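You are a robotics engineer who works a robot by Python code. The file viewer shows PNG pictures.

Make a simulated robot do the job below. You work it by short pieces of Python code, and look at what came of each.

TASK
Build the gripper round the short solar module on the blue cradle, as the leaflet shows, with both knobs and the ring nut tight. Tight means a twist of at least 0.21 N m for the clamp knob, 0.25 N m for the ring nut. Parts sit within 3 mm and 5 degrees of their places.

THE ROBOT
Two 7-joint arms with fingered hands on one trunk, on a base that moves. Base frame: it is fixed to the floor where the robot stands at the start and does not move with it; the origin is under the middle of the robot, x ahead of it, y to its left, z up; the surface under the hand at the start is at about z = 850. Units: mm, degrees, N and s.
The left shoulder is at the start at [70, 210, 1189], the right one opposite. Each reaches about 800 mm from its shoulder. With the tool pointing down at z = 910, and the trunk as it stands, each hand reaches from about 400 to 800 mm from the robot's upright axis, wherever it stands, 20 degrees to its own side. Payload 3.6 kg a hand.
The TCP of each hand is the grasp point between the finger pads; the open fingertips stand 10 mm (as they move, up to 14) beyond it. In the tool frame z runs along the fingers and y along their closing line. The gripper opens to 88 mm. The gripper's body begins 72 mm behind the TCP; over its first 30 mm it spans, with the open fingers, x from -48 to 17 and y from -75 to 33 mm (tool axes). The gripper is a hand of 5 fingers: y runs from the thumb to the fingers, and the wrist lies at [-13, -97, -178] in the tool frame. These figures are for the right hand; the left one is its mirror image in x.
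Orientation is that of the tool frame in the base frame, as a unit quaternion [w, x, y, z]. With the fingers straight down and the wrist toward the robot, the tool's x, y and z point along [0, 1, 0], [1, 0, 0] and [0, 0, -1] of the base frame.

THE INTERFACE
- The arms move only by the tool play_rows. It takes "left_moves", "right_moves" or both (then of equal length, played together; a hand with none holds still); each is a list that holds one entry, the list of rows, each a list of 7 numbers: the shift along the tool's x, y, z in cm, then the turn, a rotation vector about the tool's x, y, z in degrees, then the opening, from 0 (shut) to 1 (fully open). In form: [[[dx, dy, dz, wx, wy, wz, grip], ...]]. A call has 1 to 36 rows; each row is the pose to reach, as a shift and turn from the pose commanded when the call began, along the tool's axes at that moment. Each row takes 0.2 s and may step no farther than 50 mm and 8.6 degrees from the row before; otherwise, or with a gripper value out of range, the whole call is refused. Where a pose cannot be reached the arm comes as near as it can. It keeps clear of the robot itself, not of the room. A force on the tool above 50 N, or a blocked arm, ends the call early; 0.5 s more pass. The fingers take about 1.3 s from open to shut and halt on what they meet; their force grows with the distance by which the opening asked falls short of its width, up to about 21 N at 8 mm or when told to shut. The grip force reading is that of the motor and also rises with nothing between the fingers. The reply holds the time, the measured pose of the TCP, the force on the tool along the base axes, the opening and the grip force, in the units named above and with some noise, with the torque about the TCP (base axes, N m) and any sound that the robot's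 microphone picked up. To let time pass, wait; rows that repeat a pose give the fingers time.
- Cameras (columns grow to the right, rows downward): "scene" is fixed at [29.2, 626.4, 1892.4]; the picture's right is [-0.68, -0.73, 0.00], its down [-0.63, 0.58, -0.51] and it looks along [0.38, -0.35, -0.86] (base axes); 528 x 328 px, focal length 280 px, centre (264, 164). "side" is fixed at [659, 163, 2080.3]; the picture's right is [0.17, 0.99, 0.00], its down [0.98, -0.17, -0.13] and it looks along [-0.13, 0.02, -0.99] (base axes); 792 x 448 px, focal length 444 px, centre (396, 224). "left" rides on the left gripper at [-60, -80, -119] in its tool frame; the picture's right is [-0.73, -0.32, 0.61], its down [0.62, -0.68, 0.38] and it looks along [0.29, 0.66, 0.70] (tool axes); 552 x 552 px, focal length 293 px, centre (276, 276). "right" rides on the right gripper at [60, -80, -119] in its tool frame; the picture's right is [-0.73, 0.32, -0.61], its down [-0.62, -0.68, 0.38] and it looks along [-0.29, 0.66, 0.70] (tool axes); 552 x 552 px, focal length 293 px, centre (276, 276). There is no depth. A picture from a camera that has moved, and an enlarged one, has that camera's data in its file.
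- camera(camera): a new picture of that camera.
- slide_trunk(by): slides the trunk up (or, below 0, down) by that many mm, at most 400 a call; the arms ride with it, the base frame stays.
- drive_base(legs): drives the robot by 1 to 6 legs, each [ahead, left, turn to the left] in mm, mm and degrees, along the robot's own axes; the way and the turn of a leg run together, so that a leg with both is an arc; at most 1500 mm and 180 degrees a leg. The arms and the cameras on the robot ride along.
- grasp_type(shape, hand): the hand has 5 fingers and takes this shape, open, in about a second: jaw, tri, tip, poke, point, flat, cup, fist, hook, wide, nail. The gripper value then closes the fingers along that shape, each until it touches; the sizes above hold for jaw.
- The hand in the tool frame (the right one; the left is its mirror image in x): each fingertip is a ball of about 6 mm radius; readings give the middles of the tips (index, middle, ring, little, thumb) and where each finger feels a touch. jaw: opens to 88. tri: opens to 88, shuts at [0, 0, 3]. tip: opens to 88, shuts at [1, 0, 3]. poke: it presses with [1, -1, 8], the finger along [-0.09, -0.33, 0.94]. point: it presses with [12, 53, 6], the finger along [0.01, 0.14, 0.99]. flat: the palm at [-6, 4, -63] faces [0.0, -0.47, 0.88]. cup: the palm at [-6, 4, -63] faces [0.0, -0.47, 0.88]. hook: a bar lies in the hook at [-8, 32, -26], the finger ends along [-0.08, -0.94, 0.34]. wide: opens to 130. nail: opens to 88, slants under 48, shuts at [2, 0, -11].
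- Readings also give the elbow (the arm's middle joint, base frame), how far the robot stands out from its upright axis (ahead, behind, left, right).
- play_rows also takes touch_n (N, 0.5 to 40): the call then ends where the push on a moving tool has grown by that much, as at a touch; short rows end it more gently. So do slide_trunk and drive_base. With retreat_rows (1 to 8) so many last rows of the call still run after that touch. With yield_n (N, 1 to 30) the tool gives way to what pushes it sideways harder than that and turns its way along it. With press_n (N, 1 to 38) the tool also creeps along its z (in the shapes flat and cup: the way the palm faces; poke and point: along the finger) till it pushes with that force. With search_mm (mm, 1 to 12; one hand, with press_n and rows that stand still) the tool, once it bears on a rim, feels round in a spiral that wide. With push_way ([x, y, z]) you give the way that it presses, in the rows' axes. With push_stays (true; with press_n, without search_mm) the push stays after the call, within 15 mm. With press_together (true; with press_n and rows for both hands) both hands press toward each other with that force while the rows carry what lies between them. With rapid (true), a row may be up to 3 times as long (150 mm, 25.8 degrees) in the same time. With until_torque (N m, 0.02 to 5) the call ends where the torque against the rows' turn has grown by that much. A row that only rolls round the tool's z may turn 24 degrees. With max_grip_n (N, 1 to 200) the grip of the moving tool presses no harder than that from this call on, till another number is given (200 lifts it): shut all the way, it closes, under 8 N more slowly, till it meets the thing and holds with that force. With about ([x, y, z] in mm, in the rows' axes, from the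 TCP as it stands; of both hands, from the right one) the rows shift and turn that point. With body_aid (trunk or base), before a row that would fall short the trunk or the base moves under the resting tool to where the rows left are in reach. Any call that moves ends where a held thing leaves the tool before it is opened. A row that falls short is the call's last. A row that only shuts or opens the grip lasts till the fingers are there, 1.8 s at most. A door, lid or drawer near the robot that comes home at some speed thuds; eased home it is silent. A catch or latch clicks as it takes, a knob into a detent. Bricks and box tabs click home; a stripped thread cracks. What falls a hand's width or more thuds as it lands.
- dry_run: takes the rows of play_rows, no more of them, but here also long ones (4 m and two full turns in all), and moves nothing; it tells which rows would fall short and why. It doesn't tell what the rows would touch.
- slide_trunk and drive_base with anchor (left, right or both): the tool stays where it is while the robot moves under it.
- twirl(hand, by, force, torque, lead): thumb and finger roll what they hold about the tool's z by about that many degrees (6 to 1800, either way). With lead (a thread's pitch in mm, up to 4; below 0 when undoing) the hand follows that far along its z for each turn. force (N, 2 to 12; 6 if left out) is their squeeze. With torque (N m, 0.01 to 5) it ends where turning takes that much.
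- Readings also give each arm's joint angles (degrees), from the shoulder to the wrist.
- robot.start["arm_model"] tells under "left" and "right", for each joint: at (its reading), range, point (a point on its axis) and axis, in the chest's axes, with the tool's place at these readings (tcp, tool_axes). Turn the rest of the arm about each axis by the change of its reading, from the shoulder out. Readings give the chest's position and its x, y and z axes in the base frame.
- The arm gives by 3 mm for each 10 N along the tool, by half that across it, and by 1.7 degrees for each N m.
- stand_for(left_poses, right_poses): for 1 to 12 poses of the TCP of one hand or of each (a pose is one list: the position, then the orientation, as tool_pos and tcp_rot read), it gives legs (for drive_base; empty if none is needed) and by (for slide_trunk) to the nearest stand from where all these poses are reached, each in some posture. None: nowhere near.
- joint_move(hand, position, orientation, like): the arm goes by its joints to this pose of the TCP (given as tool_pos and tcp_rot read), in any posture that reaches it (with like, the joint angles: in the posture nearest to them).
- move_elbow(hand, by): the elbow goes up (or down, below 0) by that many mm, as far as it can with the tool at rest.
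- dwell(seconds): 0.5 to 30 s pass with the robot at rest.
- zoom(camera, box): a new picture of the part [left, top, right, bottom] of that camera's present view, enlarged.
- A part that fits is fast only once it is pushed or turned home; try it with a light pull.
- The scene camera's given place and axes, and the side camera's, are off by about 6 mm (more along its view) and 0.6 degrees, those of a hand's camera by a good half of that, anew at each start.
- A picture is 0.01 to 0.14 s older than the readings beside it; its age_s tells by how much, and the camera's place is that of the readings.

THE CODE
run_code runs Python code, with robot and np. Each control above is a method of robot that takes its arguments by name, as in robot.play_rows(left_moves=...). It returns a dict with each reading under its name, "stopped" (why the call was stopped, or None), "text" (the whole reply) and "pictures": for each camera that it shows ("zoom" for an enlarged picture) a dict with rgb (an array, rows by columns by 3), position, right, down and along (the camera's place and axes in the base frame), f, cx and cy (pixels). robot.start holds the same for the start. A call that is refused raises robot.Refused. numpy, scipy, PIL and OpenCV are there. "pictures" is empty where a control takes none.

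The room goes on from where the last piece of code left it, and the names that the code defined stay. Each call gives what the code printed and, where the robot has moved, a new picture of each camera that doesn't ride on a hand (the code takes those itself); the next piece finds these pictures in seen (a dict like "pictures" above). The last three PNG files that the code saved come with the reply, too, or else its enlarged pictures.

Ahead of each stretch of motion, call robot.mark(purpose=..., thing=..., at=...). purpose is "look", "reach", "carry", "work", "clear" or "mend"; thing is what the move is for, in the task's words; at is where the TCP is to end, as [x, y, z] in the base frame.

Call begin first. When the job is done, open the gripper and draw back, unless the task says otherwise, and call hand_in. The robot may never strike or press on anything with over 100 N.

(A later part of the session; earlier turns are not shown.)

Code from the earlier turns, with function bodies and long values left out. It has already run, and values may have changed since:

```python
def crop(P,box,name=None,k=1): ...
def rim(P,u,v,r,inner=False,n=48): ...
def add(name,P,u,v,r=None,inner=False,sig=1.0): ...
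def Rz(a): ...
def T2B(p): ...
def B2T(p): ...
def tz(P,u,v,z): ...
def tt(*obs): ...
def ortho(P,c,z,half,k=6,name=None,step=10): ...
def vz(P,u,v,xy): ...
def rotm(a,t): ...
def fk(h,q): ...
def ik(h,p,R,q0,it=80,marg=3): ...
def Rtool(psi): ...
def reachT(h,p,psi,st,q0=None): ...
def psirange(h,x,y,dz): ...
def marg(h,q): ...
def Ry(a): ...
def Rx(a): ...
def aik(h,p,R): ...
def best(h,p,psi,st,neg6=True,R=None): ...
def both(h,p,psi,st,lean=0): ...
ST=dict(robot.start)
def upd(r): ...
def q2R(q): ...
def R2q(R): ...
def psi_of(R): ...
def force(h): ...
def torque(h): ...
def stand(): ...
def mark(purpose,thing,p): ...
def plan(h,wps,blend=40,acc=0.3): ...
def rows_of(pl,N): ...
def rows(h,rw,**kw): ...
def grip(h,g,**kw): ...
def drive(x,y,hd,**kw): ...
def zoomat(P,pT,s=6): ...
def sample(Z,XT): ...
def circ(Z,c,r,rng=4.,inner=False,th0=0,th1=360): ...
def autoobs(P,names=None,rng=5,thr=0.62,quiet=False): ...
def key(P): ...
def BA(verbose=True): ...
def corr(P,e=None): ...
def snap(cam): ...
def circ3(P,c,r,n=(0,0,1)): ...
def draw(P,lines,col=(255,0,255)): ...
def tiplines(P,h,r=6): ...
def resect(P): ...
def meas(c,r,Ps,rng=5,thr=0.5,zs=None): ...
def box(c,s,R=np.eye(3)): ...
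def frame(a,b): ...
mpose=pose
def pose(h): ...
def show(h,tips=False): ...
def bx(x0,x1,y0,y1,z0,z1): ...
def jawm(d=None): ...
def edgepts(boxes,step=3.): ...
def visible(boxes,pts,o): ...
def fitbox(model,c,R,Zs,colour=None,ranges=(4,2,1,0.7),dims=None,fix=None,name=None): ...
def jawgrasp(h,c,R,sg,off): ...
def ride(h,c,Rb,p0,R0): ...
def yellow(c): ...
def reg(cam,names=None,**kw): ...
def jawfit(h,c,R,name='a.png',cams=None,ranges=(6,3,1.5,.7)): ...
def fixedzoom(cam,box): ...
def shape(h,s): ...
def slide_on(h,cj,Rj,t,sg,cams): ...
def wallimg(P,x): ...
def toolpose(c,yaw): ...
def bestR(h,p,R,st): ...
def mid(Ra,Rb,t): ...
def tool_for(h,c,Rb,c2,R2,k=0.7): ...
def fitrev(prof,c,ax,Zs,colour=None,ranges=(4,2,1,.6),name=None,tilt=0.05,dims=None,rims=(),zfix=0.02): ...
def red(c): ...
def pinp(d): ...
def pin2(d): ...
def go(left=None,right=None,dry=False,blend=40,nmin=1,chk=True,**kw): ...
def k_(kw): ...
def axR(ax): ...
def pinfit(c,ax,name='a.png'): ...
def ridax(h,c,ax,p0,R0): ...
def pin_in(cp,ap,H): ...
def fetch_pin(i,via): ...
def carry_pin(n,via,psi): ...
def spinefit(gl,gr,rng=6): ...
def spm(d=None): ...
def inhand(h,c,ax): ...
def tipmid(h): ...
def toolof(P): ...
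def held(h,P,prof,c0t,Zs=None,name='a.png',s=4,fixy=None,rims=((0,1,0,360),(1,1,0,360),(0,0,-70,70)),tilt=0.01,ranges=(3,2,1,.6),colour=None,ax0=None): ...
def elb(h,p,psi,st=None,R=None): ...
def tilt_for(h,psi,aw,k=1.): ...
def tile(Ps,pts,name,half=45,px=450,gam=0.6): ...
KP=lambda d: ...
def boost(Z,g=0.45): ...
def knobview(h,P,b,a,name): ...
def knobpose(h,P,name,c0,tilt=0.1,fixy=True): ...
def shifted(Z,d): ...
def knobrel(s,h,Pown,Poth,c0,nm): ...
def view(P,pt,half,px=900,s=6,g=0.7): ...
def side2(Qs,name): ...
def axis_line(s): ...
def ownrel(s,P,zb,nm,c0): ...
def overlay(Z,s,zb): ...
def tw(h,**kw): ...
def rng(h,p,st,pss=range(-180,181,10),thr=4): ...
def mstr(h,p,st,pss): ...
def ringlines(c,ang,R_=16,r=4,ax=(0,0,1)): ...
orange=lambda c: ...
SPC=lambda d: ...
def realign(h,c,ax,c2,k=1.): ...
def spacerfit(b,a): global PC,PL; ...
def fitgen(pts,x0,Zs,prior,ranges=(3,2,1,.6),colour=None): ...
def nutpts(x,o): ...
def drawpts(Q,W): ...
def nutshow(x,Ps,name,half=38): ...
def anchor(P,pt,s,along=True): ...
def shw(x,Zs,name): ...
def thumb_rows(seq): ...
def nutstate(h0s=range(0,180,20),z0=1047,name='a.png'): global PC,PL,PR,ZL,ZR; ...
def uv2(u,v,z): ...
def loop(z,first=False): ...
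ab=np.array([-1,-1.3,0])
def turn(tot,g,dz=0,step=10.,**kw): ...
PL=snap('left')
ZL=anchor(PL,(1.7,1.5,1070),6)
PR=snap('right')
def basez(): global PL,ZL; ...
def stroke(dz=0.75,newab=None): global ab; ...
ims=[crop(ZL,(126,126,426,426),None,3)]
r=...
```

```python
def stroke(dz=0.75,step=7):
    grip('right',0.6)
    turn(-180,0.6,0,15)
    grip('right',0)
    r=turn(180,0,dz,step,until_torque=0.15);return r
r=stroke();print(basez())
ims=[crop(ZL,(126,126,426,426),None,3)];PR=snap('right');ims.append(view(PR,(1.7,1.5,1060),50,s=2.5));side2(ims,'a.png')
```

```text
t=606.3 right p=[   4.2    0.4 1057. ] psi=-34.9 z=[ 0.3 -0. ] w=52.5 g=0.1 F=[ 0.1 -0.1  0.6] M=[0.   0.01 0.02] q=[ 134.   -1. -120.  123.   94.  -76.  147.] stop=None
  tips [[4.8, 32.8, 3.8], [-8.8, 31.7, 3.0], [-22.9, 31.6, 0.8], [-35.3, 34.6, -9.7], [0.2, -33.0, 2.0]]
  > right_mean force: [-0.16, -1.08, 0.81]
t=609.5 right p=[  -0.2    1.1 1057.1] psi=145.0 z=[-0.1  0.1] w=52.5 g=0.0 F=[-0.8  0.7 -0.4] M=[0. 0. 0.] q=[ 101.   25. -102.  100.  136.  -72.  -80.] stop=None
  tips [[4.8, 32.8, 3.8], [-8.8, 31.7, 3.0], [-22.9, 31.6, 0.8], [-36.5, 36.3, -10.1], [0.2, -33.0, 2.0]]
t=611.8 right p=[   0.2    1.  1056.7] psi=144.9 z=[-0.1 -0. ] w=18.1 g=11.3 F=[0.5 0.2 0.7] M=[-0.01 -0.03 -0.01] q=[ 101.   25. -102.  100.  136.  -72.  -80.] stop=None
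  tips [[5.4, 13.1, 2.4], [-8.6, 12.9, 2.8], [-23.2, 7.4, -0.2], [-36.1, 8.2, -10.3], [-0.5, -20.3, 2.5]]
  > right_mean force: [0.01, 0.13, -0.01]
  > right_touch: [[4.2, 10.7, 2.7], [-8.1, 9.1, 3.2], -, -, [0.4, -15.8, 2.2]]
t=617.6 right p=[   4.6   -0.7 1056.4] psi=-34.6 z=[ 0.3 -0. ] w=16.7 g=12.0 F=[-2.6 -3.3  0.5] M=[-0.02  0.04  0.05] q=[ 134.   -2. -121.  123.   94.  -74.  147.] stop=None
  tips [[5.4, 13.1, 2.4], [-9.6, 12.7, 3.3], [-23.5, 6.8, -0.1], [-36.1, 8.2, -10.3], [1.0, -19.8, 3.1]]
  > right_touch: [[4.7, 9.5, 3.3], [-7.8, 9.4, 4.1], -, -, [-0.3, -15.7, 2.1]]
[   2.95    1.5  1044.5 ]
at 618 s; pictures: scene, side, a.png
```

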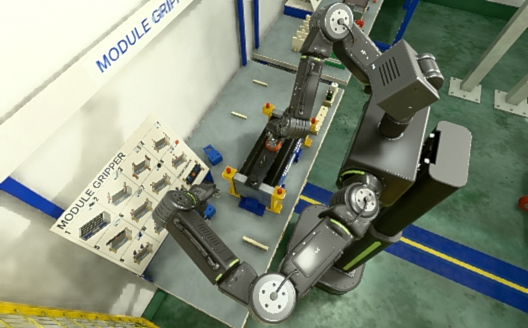

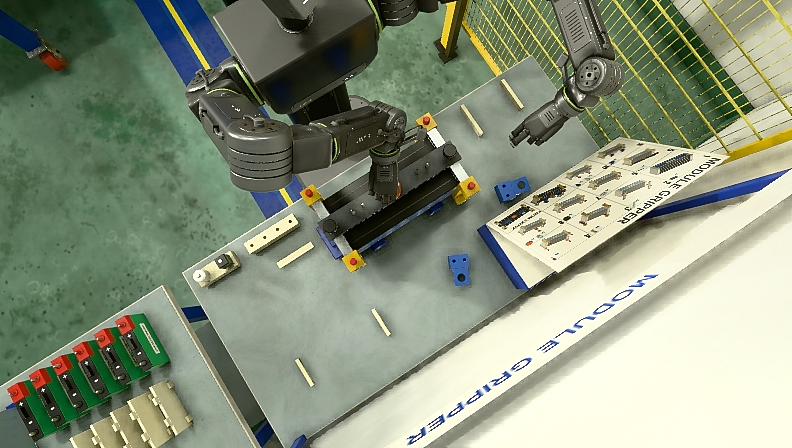

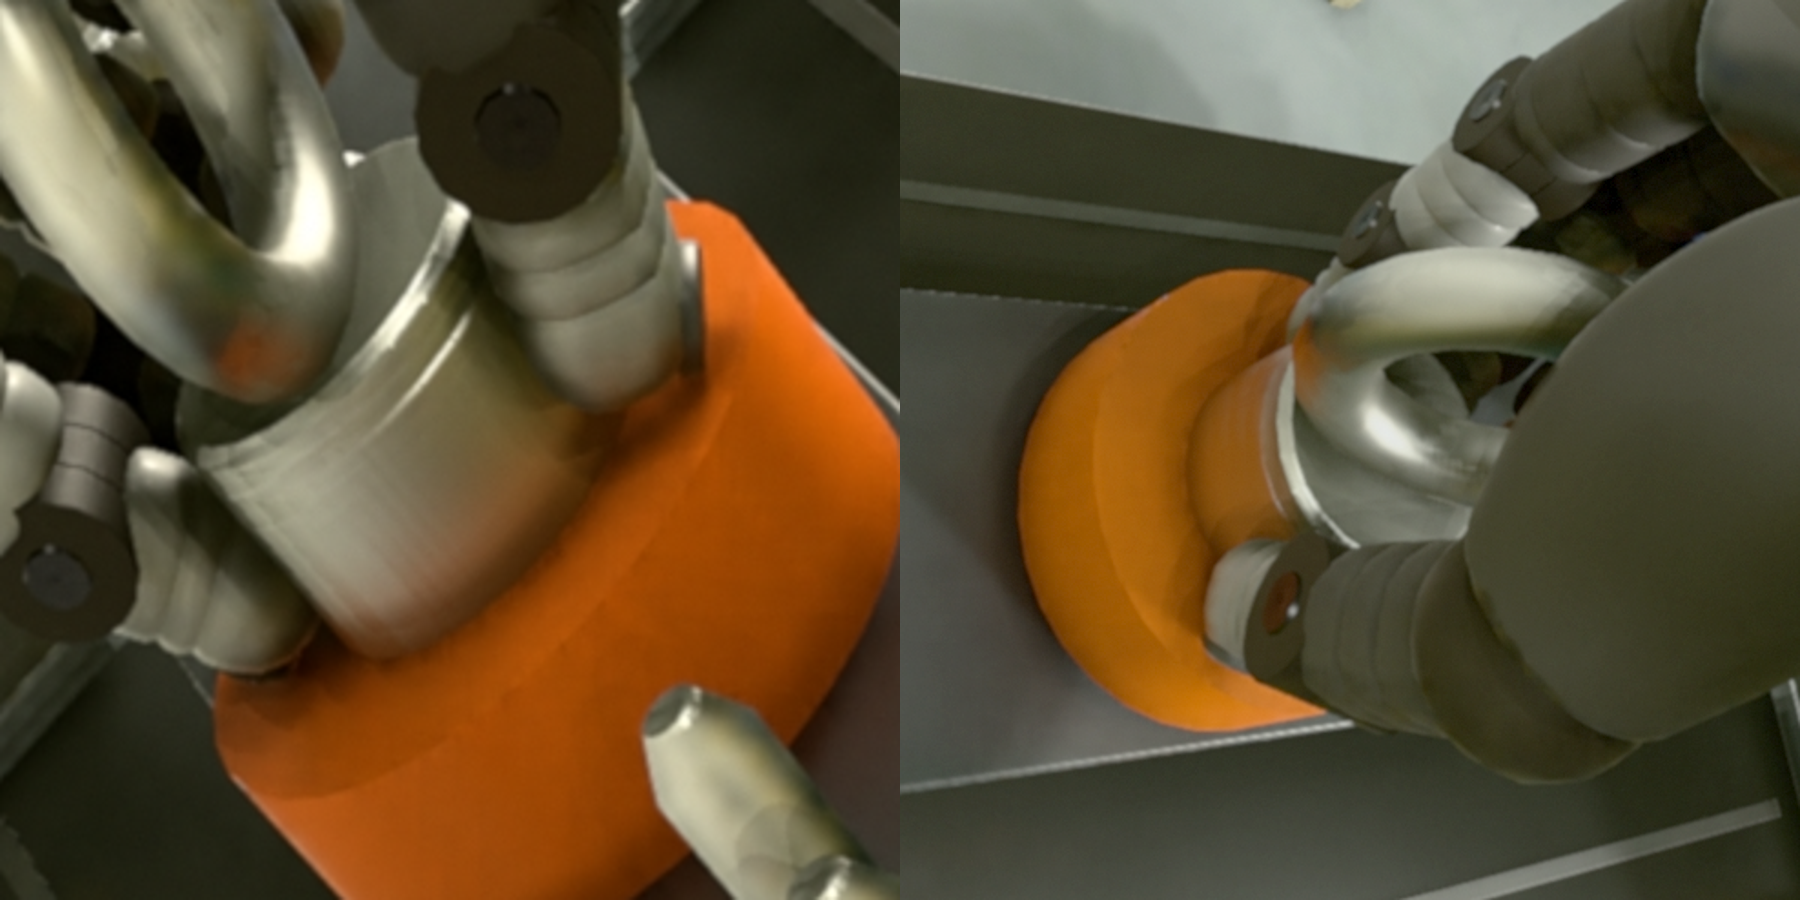

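```python
grip('right',0.6)
turn(-180,0.6,0,15)
grip('right',0,max_grip_n=200)
r=rows('right',[[0,0,0.001*i,0,0,2.5*i,0] for i in range(1,37)],about=list(map(float,ab)),until_torque=0.33)
PL=snap('left');ZL=anchor(PL,(1.7,1.5,1060),6);PR=snap('right');side2([crop(ZL,(0,0,552,552),None,900/552),view(PR,(1.7,1.5,1060),50,s=2.5)],'a.png')
```

```text
t=619.6 right p=[   4.7   -0.4 1056.4] psi=-34.6 z=[ 0.2 -0.2] w=52.0 g=0.0 F=[-0.6 -0.4 -0.5] M=[0.02 0.   0.02] q=[ 134.   -2. -121.  123.   94.  -74.  147.] stop=None
  tips [[4.6, 33.6, 2.9], [-8.8, 31.8, 3.4], [-23.4, 31.9, 0.8], [-35.8, 34.3, -10.0], [-0.2, -33.9, 2.3]]
  > right_mean force: [-0.44, -1.04, 0.68]
t=622.9 right p=[   0.8    1.  1055.6] psi=144.9 z=[-0.5 -0. ] w=51.8 g=0.0 F=[-0.   0.8 -0.4] M=[ 0.01 -0.01  0.01] q=[ 101.   25. -101.  100.  136.  -72.  -80.] stop=None
  tips [[4.6, 33.6, 2.9], [-8.8, 31.8, 3.4], [-23.4, 31.9, 0.8], [-35.1, 32.8, -8.6], [-0.2, -33.9, 2.3]]
t=625.1 right p=[   1.3    1.  1055.5] psi=144.7 z=[-0.4  0. ] w=18.3 g=20.9 F=[3.  0.1 0.2] M=[ 0.04 -0.01  0.01] q=[ 101.   25. -101.  100.  135.  -72.  -80.] stop=None
  tips [[4.6, 14.3, 3.3], [-9.4, 11.6, 3.0], [-23.5, 9.0, -0.3], [-36.3, 34.6, -9.5], [-0.9, -19.1, 2.5]]
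  > right_mean force: [0.45, 0.02, 0.19]
  > right_touch: [[3.6, 11.3, 2.5], [-7.4, 8.3, 3.0], -, -, [-0.1, -14.8, 1.7]]
t=633.2 right p=[   3.7    2.1 1056.1] psi=55.4 z=[-0.2  0.1] w=17.6 g=21.3 F=[ 1.8 -4.5  0.6] M=[-0.   -0.05  0.17] q=[ 126.   30. -124.  133.   68.  -34.   61.] stop=None
  tips [[4.6, 14.3, 3.3], [-11.1, 11.5, 3.2], [-23.1, 7.9, 0.7], [-36.3, 34.6, -9.5], [-1.7, -19.3, 1.8]]
  > right_touch: [[3.3, 11.0, 3.1], [-8.1, 8.8, 3.7], -, -, [-0.3, -16.1, 2.3]]
  rev [   1.03    0.77 1028.27] tilt [-0.02 -0.13] n [48] inl 1.0
at 633 s; pictures: scene, side, a.png
```

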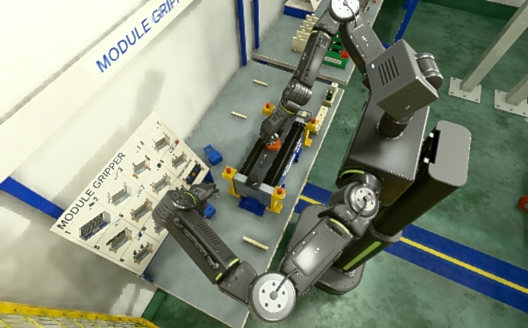

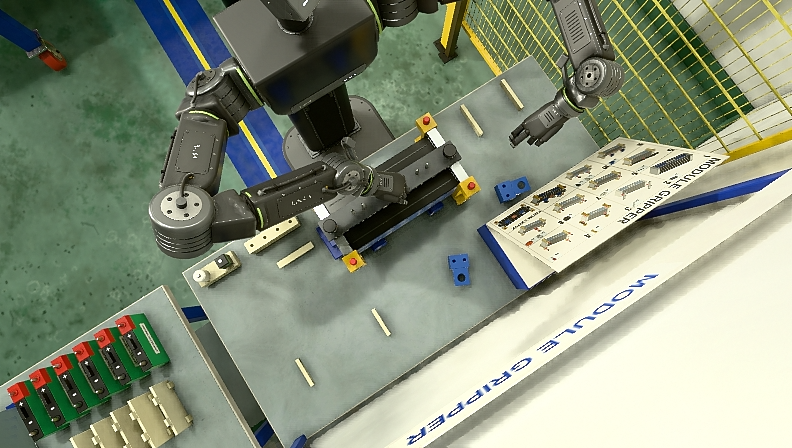

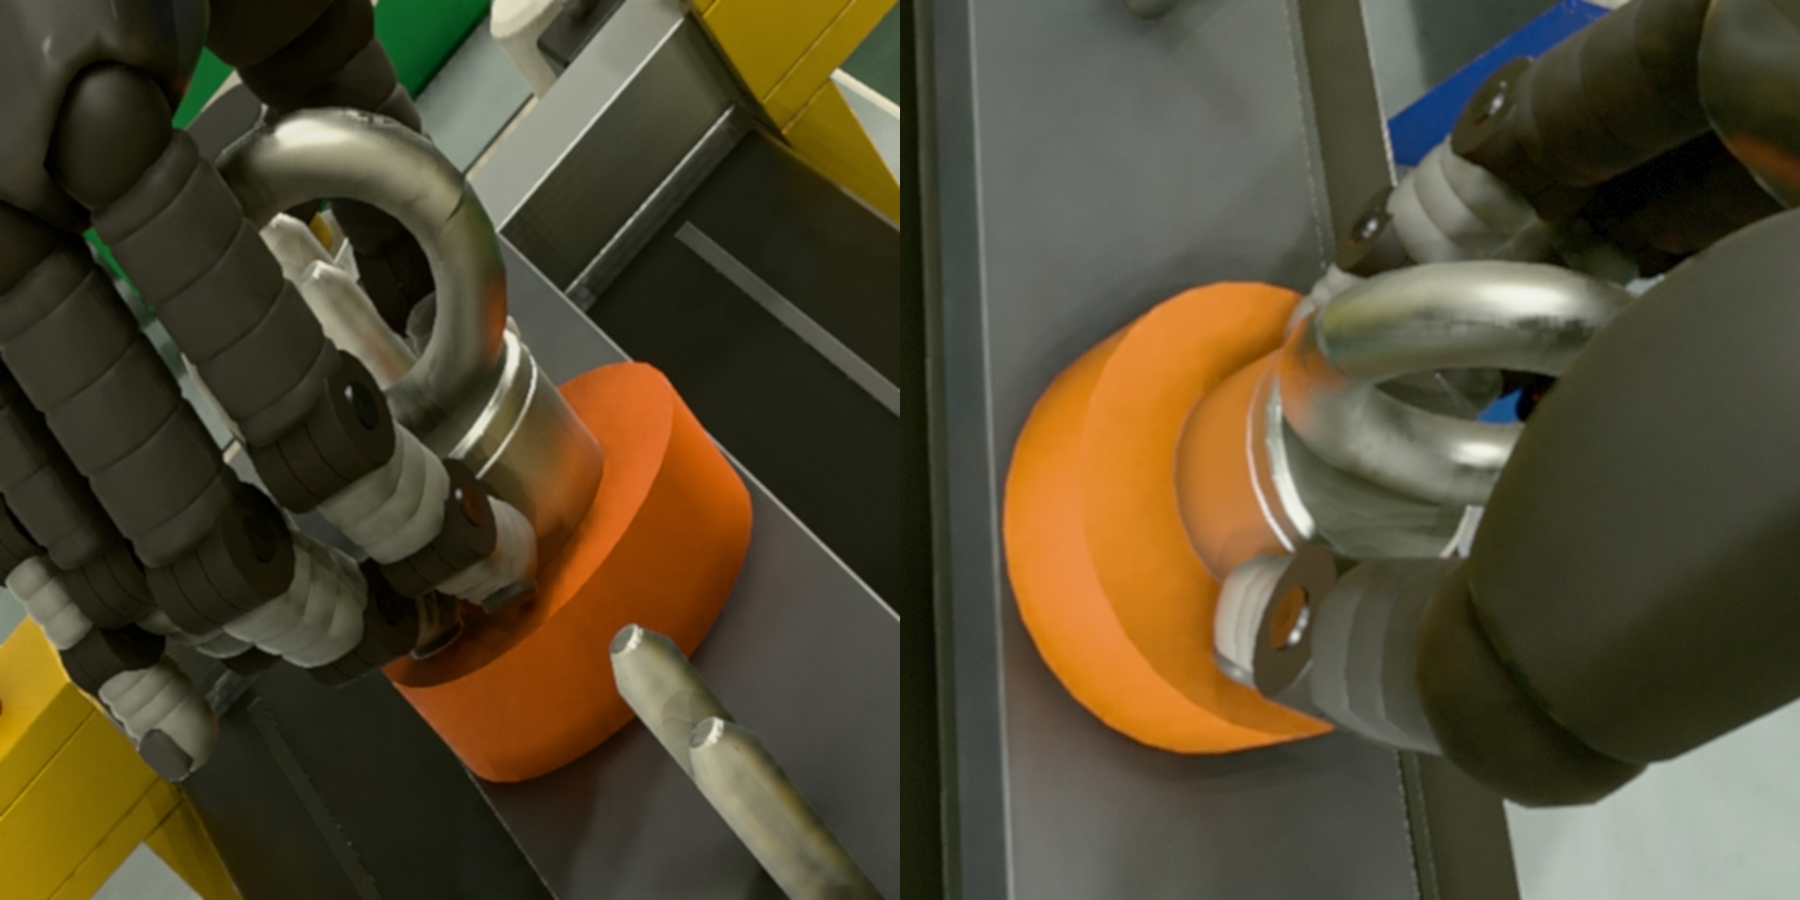

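```python
r=rows('right',[[0,0,0,0,0,1.5*i,0] for i in range(1,37)],about=list(map(float,ab)),until_torque=0.19)
print(r['text'].split('\n')[-3:])
PL=snap('left');ZL=anchor(PL,(1.7,1.5,1060),6);PR=snap('right');side2([crop(ZL,(0,0,552,552),None,900/552),view(PR,(1.7,1.5,1060),50,s=2.5)],'a.png')
```

```text
t=643.7 right p=[   4.7    7.5 1055.4] psi=1.3 z=[0.2 0.1] w=16.0 g=21.1 F=[-1.  17.1 -0.8] M=[ 0.14 -0.15  0.1 ] q=[ 126.   13. -117.  133.   69.  -70.  123.] stop=None
  tips [[5.0, 5.9, 1.1], [-9.4, 15.0, 4.8], [-23.2, 9.0, -1.1], [-36.3, 34.6, -9.5], [5.0, -7.8, 0.1]]
  > right_touch: [[2.0, 6.8, 6.6], [-10.2, 12.5, 9.2], [-20.3, 7.2, 4.8], -, [2.6, -8.8, 5.6]]
['stands out: [505.0, 267.0, 568.0, 323.0]', 'chest position: [90.6, 51.8, 1223.8]', 'chest axes: [[0.9231, 0.3845, -0.0022], [-0.3845, 0.9231, -0.0055], [-0.0001, 0.006, 1.0]]']
  rev [   2.31    1.13 1027.38] tilt [-0.08 -0.23] n [47] inl 1.0
at 644 s; pictures: scene, side, a.png
```

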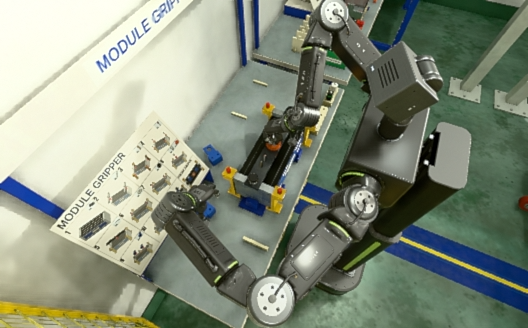

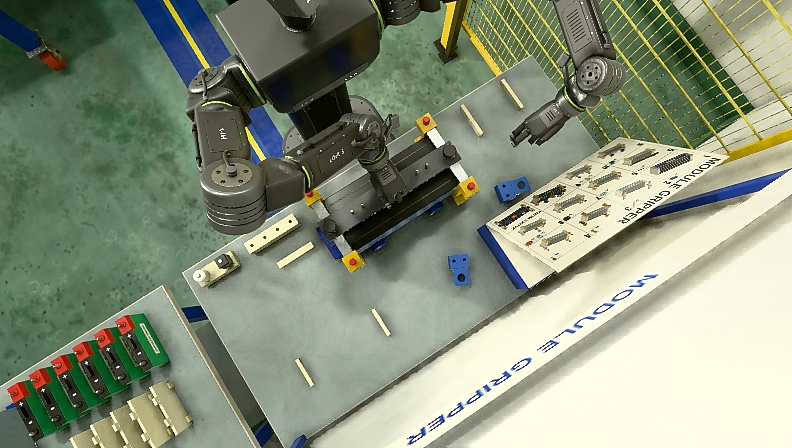

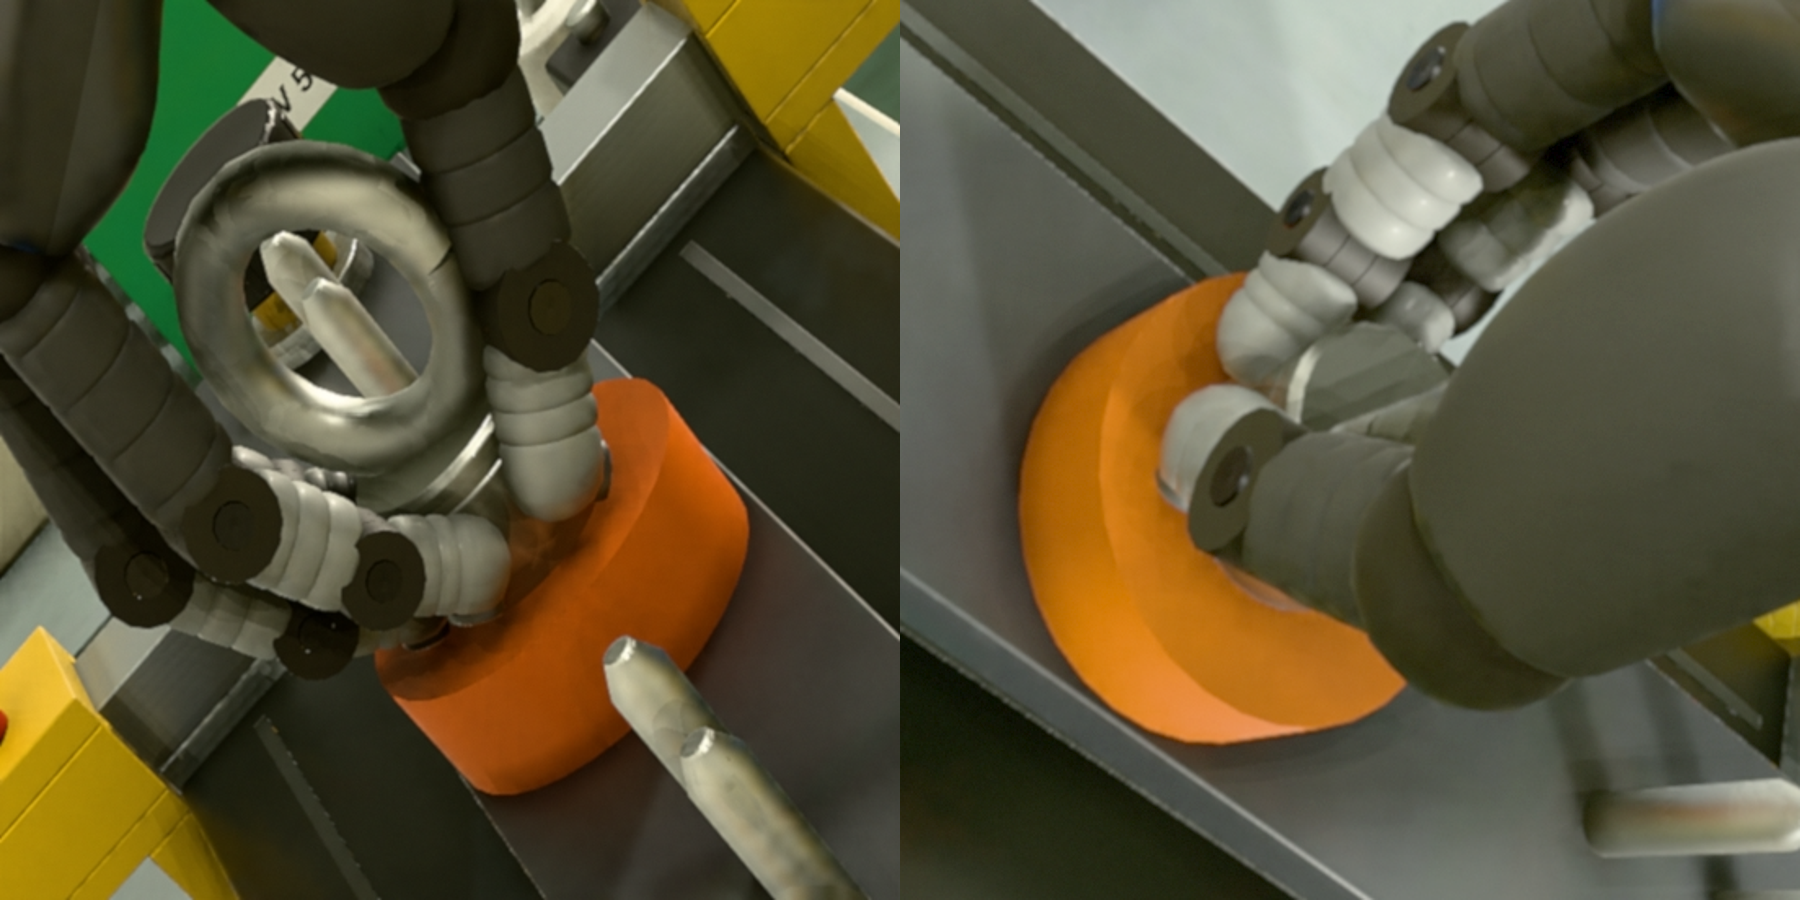

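```python
mark('mend','ring nut',(2,2,1079))
grip('right',0.72)
print(pose('right')[0])
PR=snap('right');PL=snap('left');PS=snap('side');PC=snap('scene')
ZL=anchor(PL,(1.7,1.5,1060),6);side2([crop(ZL,(0,0,552,552),None,900/552),view(PR,(1.7,1.5,1060),50,s=2.5)],'a.png')
for s_ in((2.4,170.1),(1.0,-165.8)): meas((s_[0],s_[1],1056),15,[PS,PC],rng=4,thr=0.4)
```

```text
t=646.1 right p=[   3.3    9.5 1055.7] psi=1.7 z=[0.8 0.3] w=63.2 g=0.0 F=[ 0.4 -0.8 -0.2] M=[ 0.    0.01 -0.03] q=[ 126.   12. -117.  133.   69.  -70.  124.] stop=None
  tips [[4.6, 36.7, 2.5], [-8.8, 37.2, 2.2], [-23.2, 38.4, -0.2], [-34.8, 37.3, -10.5], [0.2, -39.1, 2.9]]
  > right_mean force: [-0.44, 1.18, -0.58]
[   4.54    2.7  1054.98]
  rev [   1.17    0.99 1028.34] tilt [ 0.   -0.09] n [51] inl 0.98 
  meas [   2.84  169.3  1057.26]  side:(2.8,169.3) r15.0 q0.71 scene:(2.9,169.3) r15.0 q0.54
  meas [   1.6  -166.28 1055.91]  side:(1.4,-166.4) r14.5 q0.71 scene:(1.8,-166.0) r15.0 q0.50
at 646 s; pictures: scene, side, a.png
```

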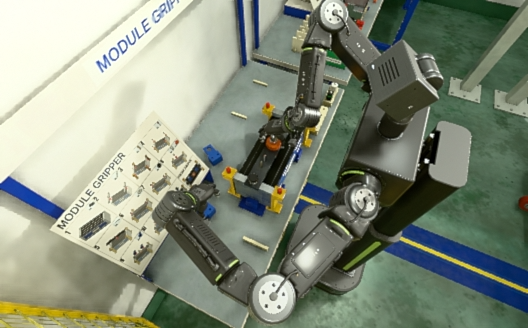

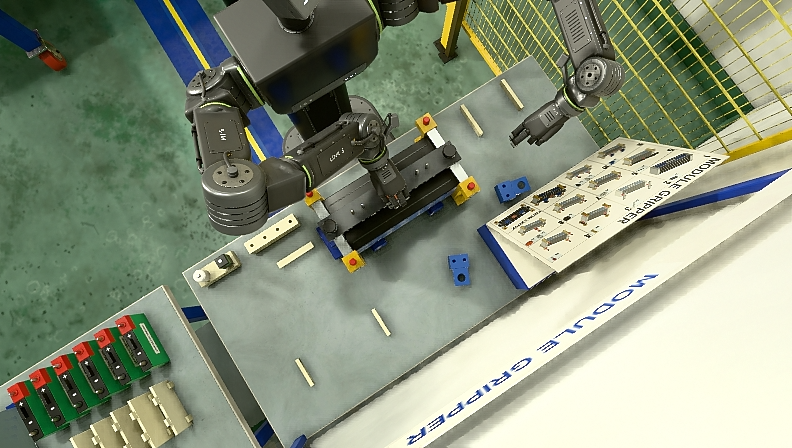

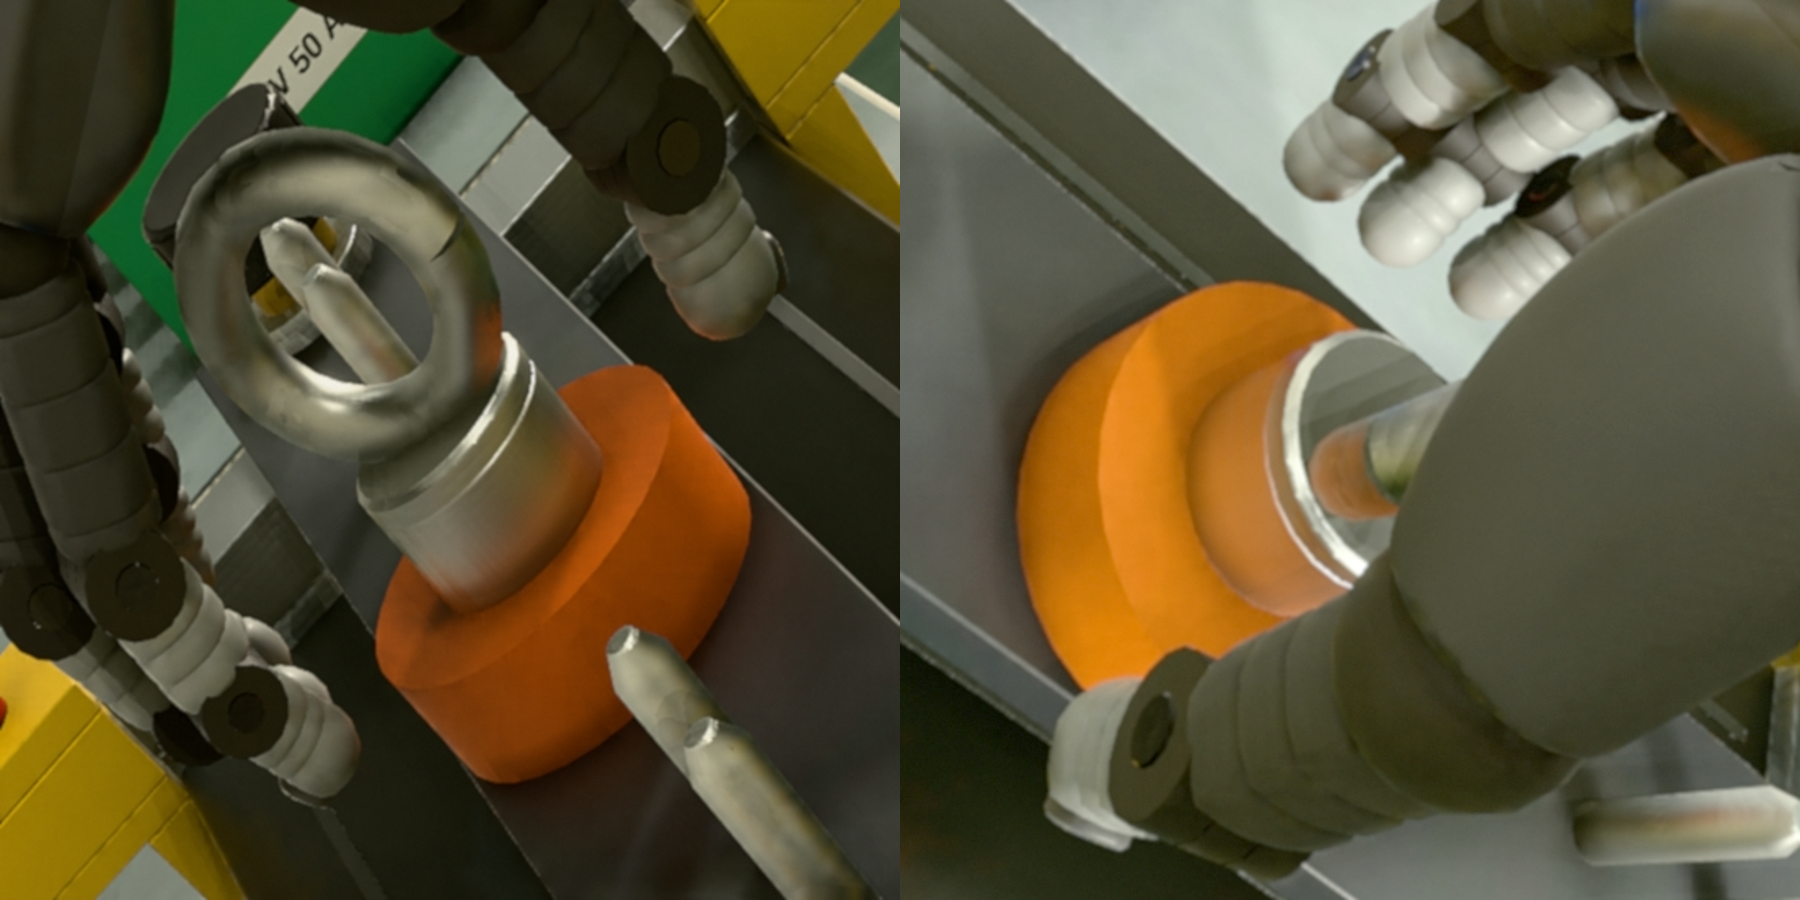

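```python
ZL=anchor(PL,(1.7,1.5,1070),6)
x=fitgen(nutpts,[1.9,1.0,1042.5,140,0,0,17.8,4.2,35.5,14.1,18],[ZL],[2,2,2,.01,1,1,.3,.3,.3,9,9],ranges=(2,1.5,1,.6))
o=B2T(corr(PR)['position']);print('camera bearing',np.degrees(np.arctan2(o[1]-1,o[0]-1.9)))
ZR=anchor(PR,(1.7,1.5,1065),3);shw(x,[ZR,ZL],'a.png')
```

```text
rev [   1.18    1.03 1028.35] tilt [ 0.02 -0.1 ] n [51] inl 0.98 
  gen [   1.59    1.04 1042.42  142.99   -0.12   -0.1    16.67    4.25   36.59   14.11   18.  ] n [89] inl 0.97
camera bearing 140.11241984605704
  rev [   2.79   -1.82 1027.18] tilt [ 0.06 -0.03] n [32] inl 0.97
at 646 s; pictures: a.png
```

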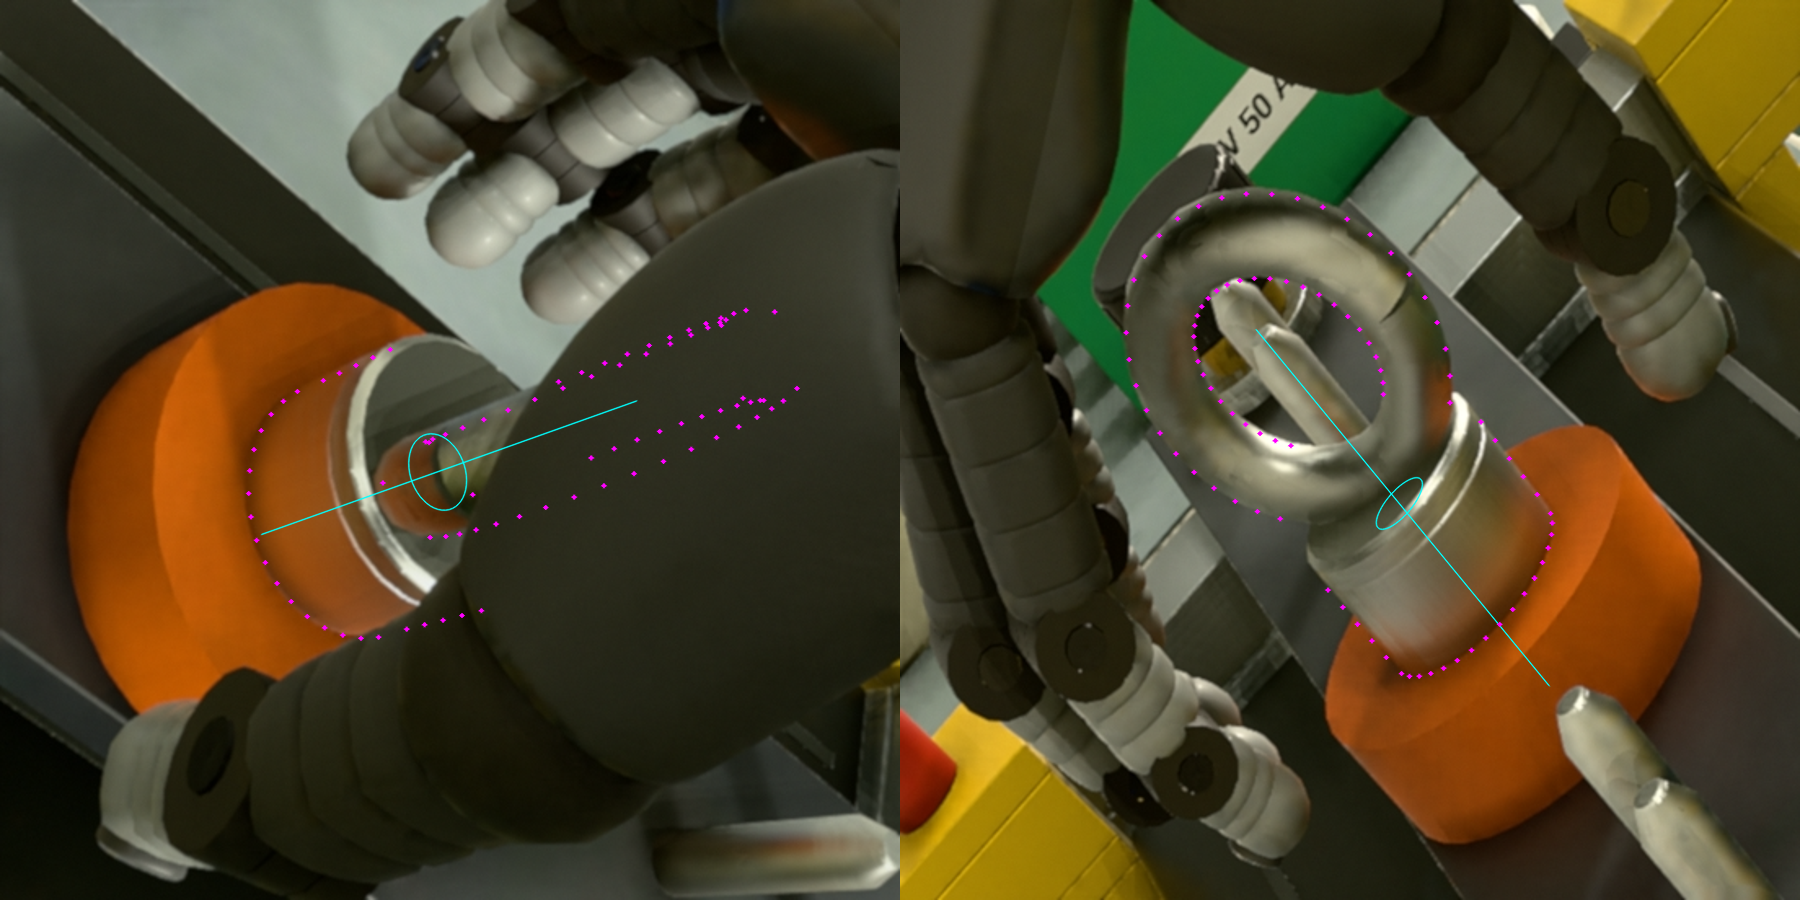

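```python
ab=np.array([0.6,-1.5,0]);AXN=np.array([1.9,1.0]);psT=148
def at(ps,z): return np.array([*AXN,z])-Rtool(ps)@ab
W=[(at(40,1062),40,0.8),(at(95,1074),95,0.8),(at(psT,1080),psT,0.66)]
go(right=W,blend=60);show('right',True)
PR=snap('right');PL=snap('left');ZR=anchor(PR,(1.7,1.5,1075),2.5);ZL=anchor(PL,(1.7,1.5,1070),6)
p,R=mpose('right');print('axis in tool',R.T@(np.array([*AXN,1079.1])-p))
x[3]=141;shw(x,[ZR,ZL],'a.png')
```

```text
t=651.4 right p=[   1.2    3.9 1080.9] psi=147.8 z=[-0.4  0. ] w=59.8 g=0.0 F=[ 0.6 -0.2 -0.7] M=[-0.03 -0.01 -0.03] q=[ 103.   24. -100.   99.  138.  -76.  -82.] stop=None
t=651.4 right p=[   1.2    3.9 1080.9] psi=147.8 z=[-0.4  0. ] w=59.8 g=0.0 F=[ 0.6 -0.2 -0.7] M=[-0.03 -0.01 -0.03] q=[ 103.   24. -100.   99.  138.  -76.  -82.] stop=None
  tips [[5.2, 35.5, 3.9], [-9.2, 34.4, 3.1], [-22.5, 36.1, -0.1], [-35.9, 37.3, -10.6], [-0.1, -35.9, 2.8]]
  rev [   1.84   -0.25 1028.43] tilt [-0.09  0.14] n [42] inl 0.98 
  rev [   1.09    0.67 1028.22] tilt [-0.02 -0.05] n [50] inl 1.0 
axis in tool [ 2.04 -2.13  1.8 ]
at 651 s; pictures: scene, side, a.png
```

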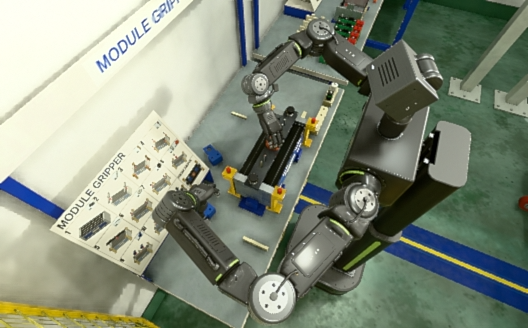

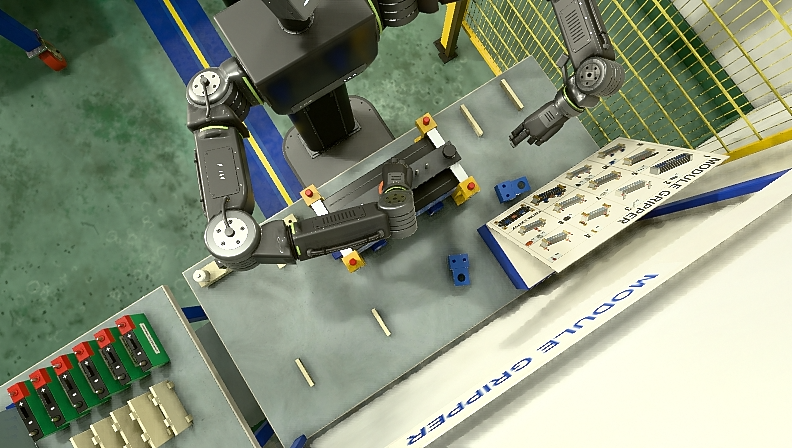

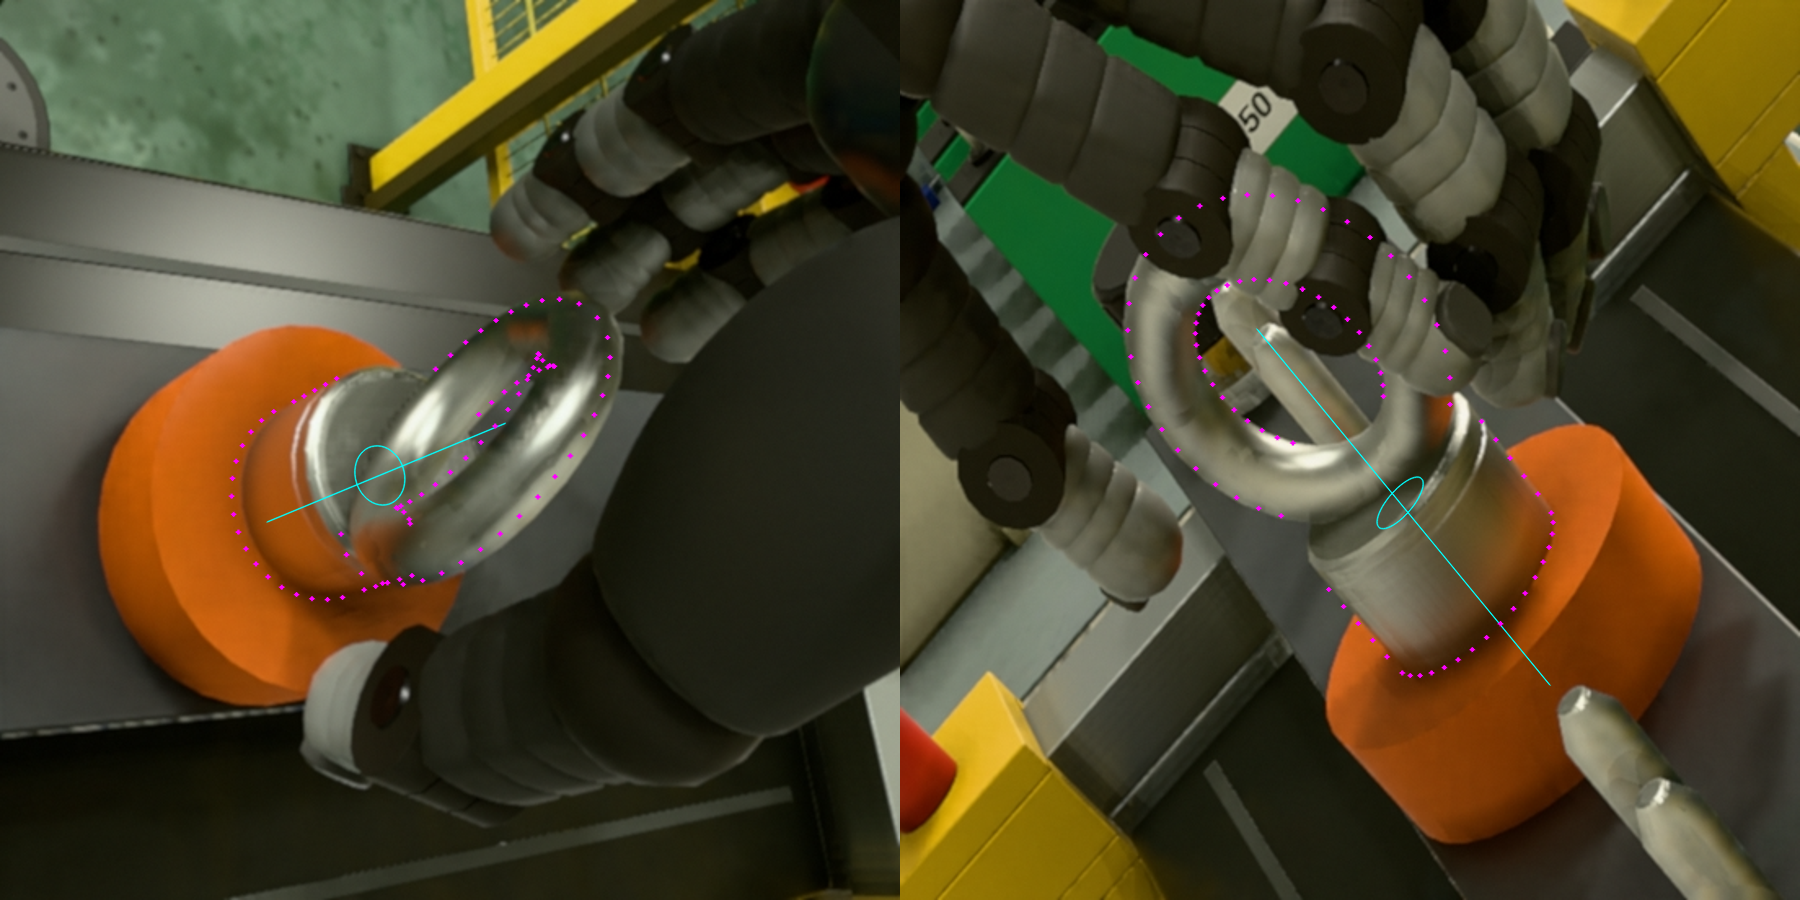

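```python
mark('work','ring nut',(1.5,2,1080))
r=rows('right',[[0.1,0,0,0,0,0,0.6],[0.1,0,0,0,0,0,0.58],[0.1,0,0,0,0,0,0]],max_grip_n=200)
PR=snap('right');PL=snap('left');ZR=anchor(PR,(1.7,1.5,1075),2.5);ZL=anchor(PL,(1.7,1.5,1070),6);shw(x,[ZR,ZL],'a.png')
```

```text
t=654.0 right p=[   1.5    0.5 1080.4] psi=147.8 z=[-0.4  0. ] w=26.5 g=20.6 F=[ 2.1 -4.5  0.4] M=[-0.01  0.05  0.12] q=[ 103.   24. -100.   99.  138.  -76.  -82.] stop=None
  tips [[4.3, 15.6, 2.9], [-9.9, 12.1, 2.2], [-22.8, 11.4, -0.4], [-36.0, 34.7, -10.1], [-1.3, -25.1, 2.1]]
  > right_mean force: [0.02, -0.22, 0.07]
  > right_touch: [[3.3, 15.5, 2.8], [-4.4, 13.4, 1.6], -, -, [0.2, -20.7, 0.6]]
  rev [   2.75   -1.17 1027.66] tilt [0.  0.1] n [48] inl 1.0 
  rev [   1.04   -0.47 1025.17] tilt [-0.03  0.01] n [26] inl 0.9
at 654 s; pictures: scene, side, a.png
```

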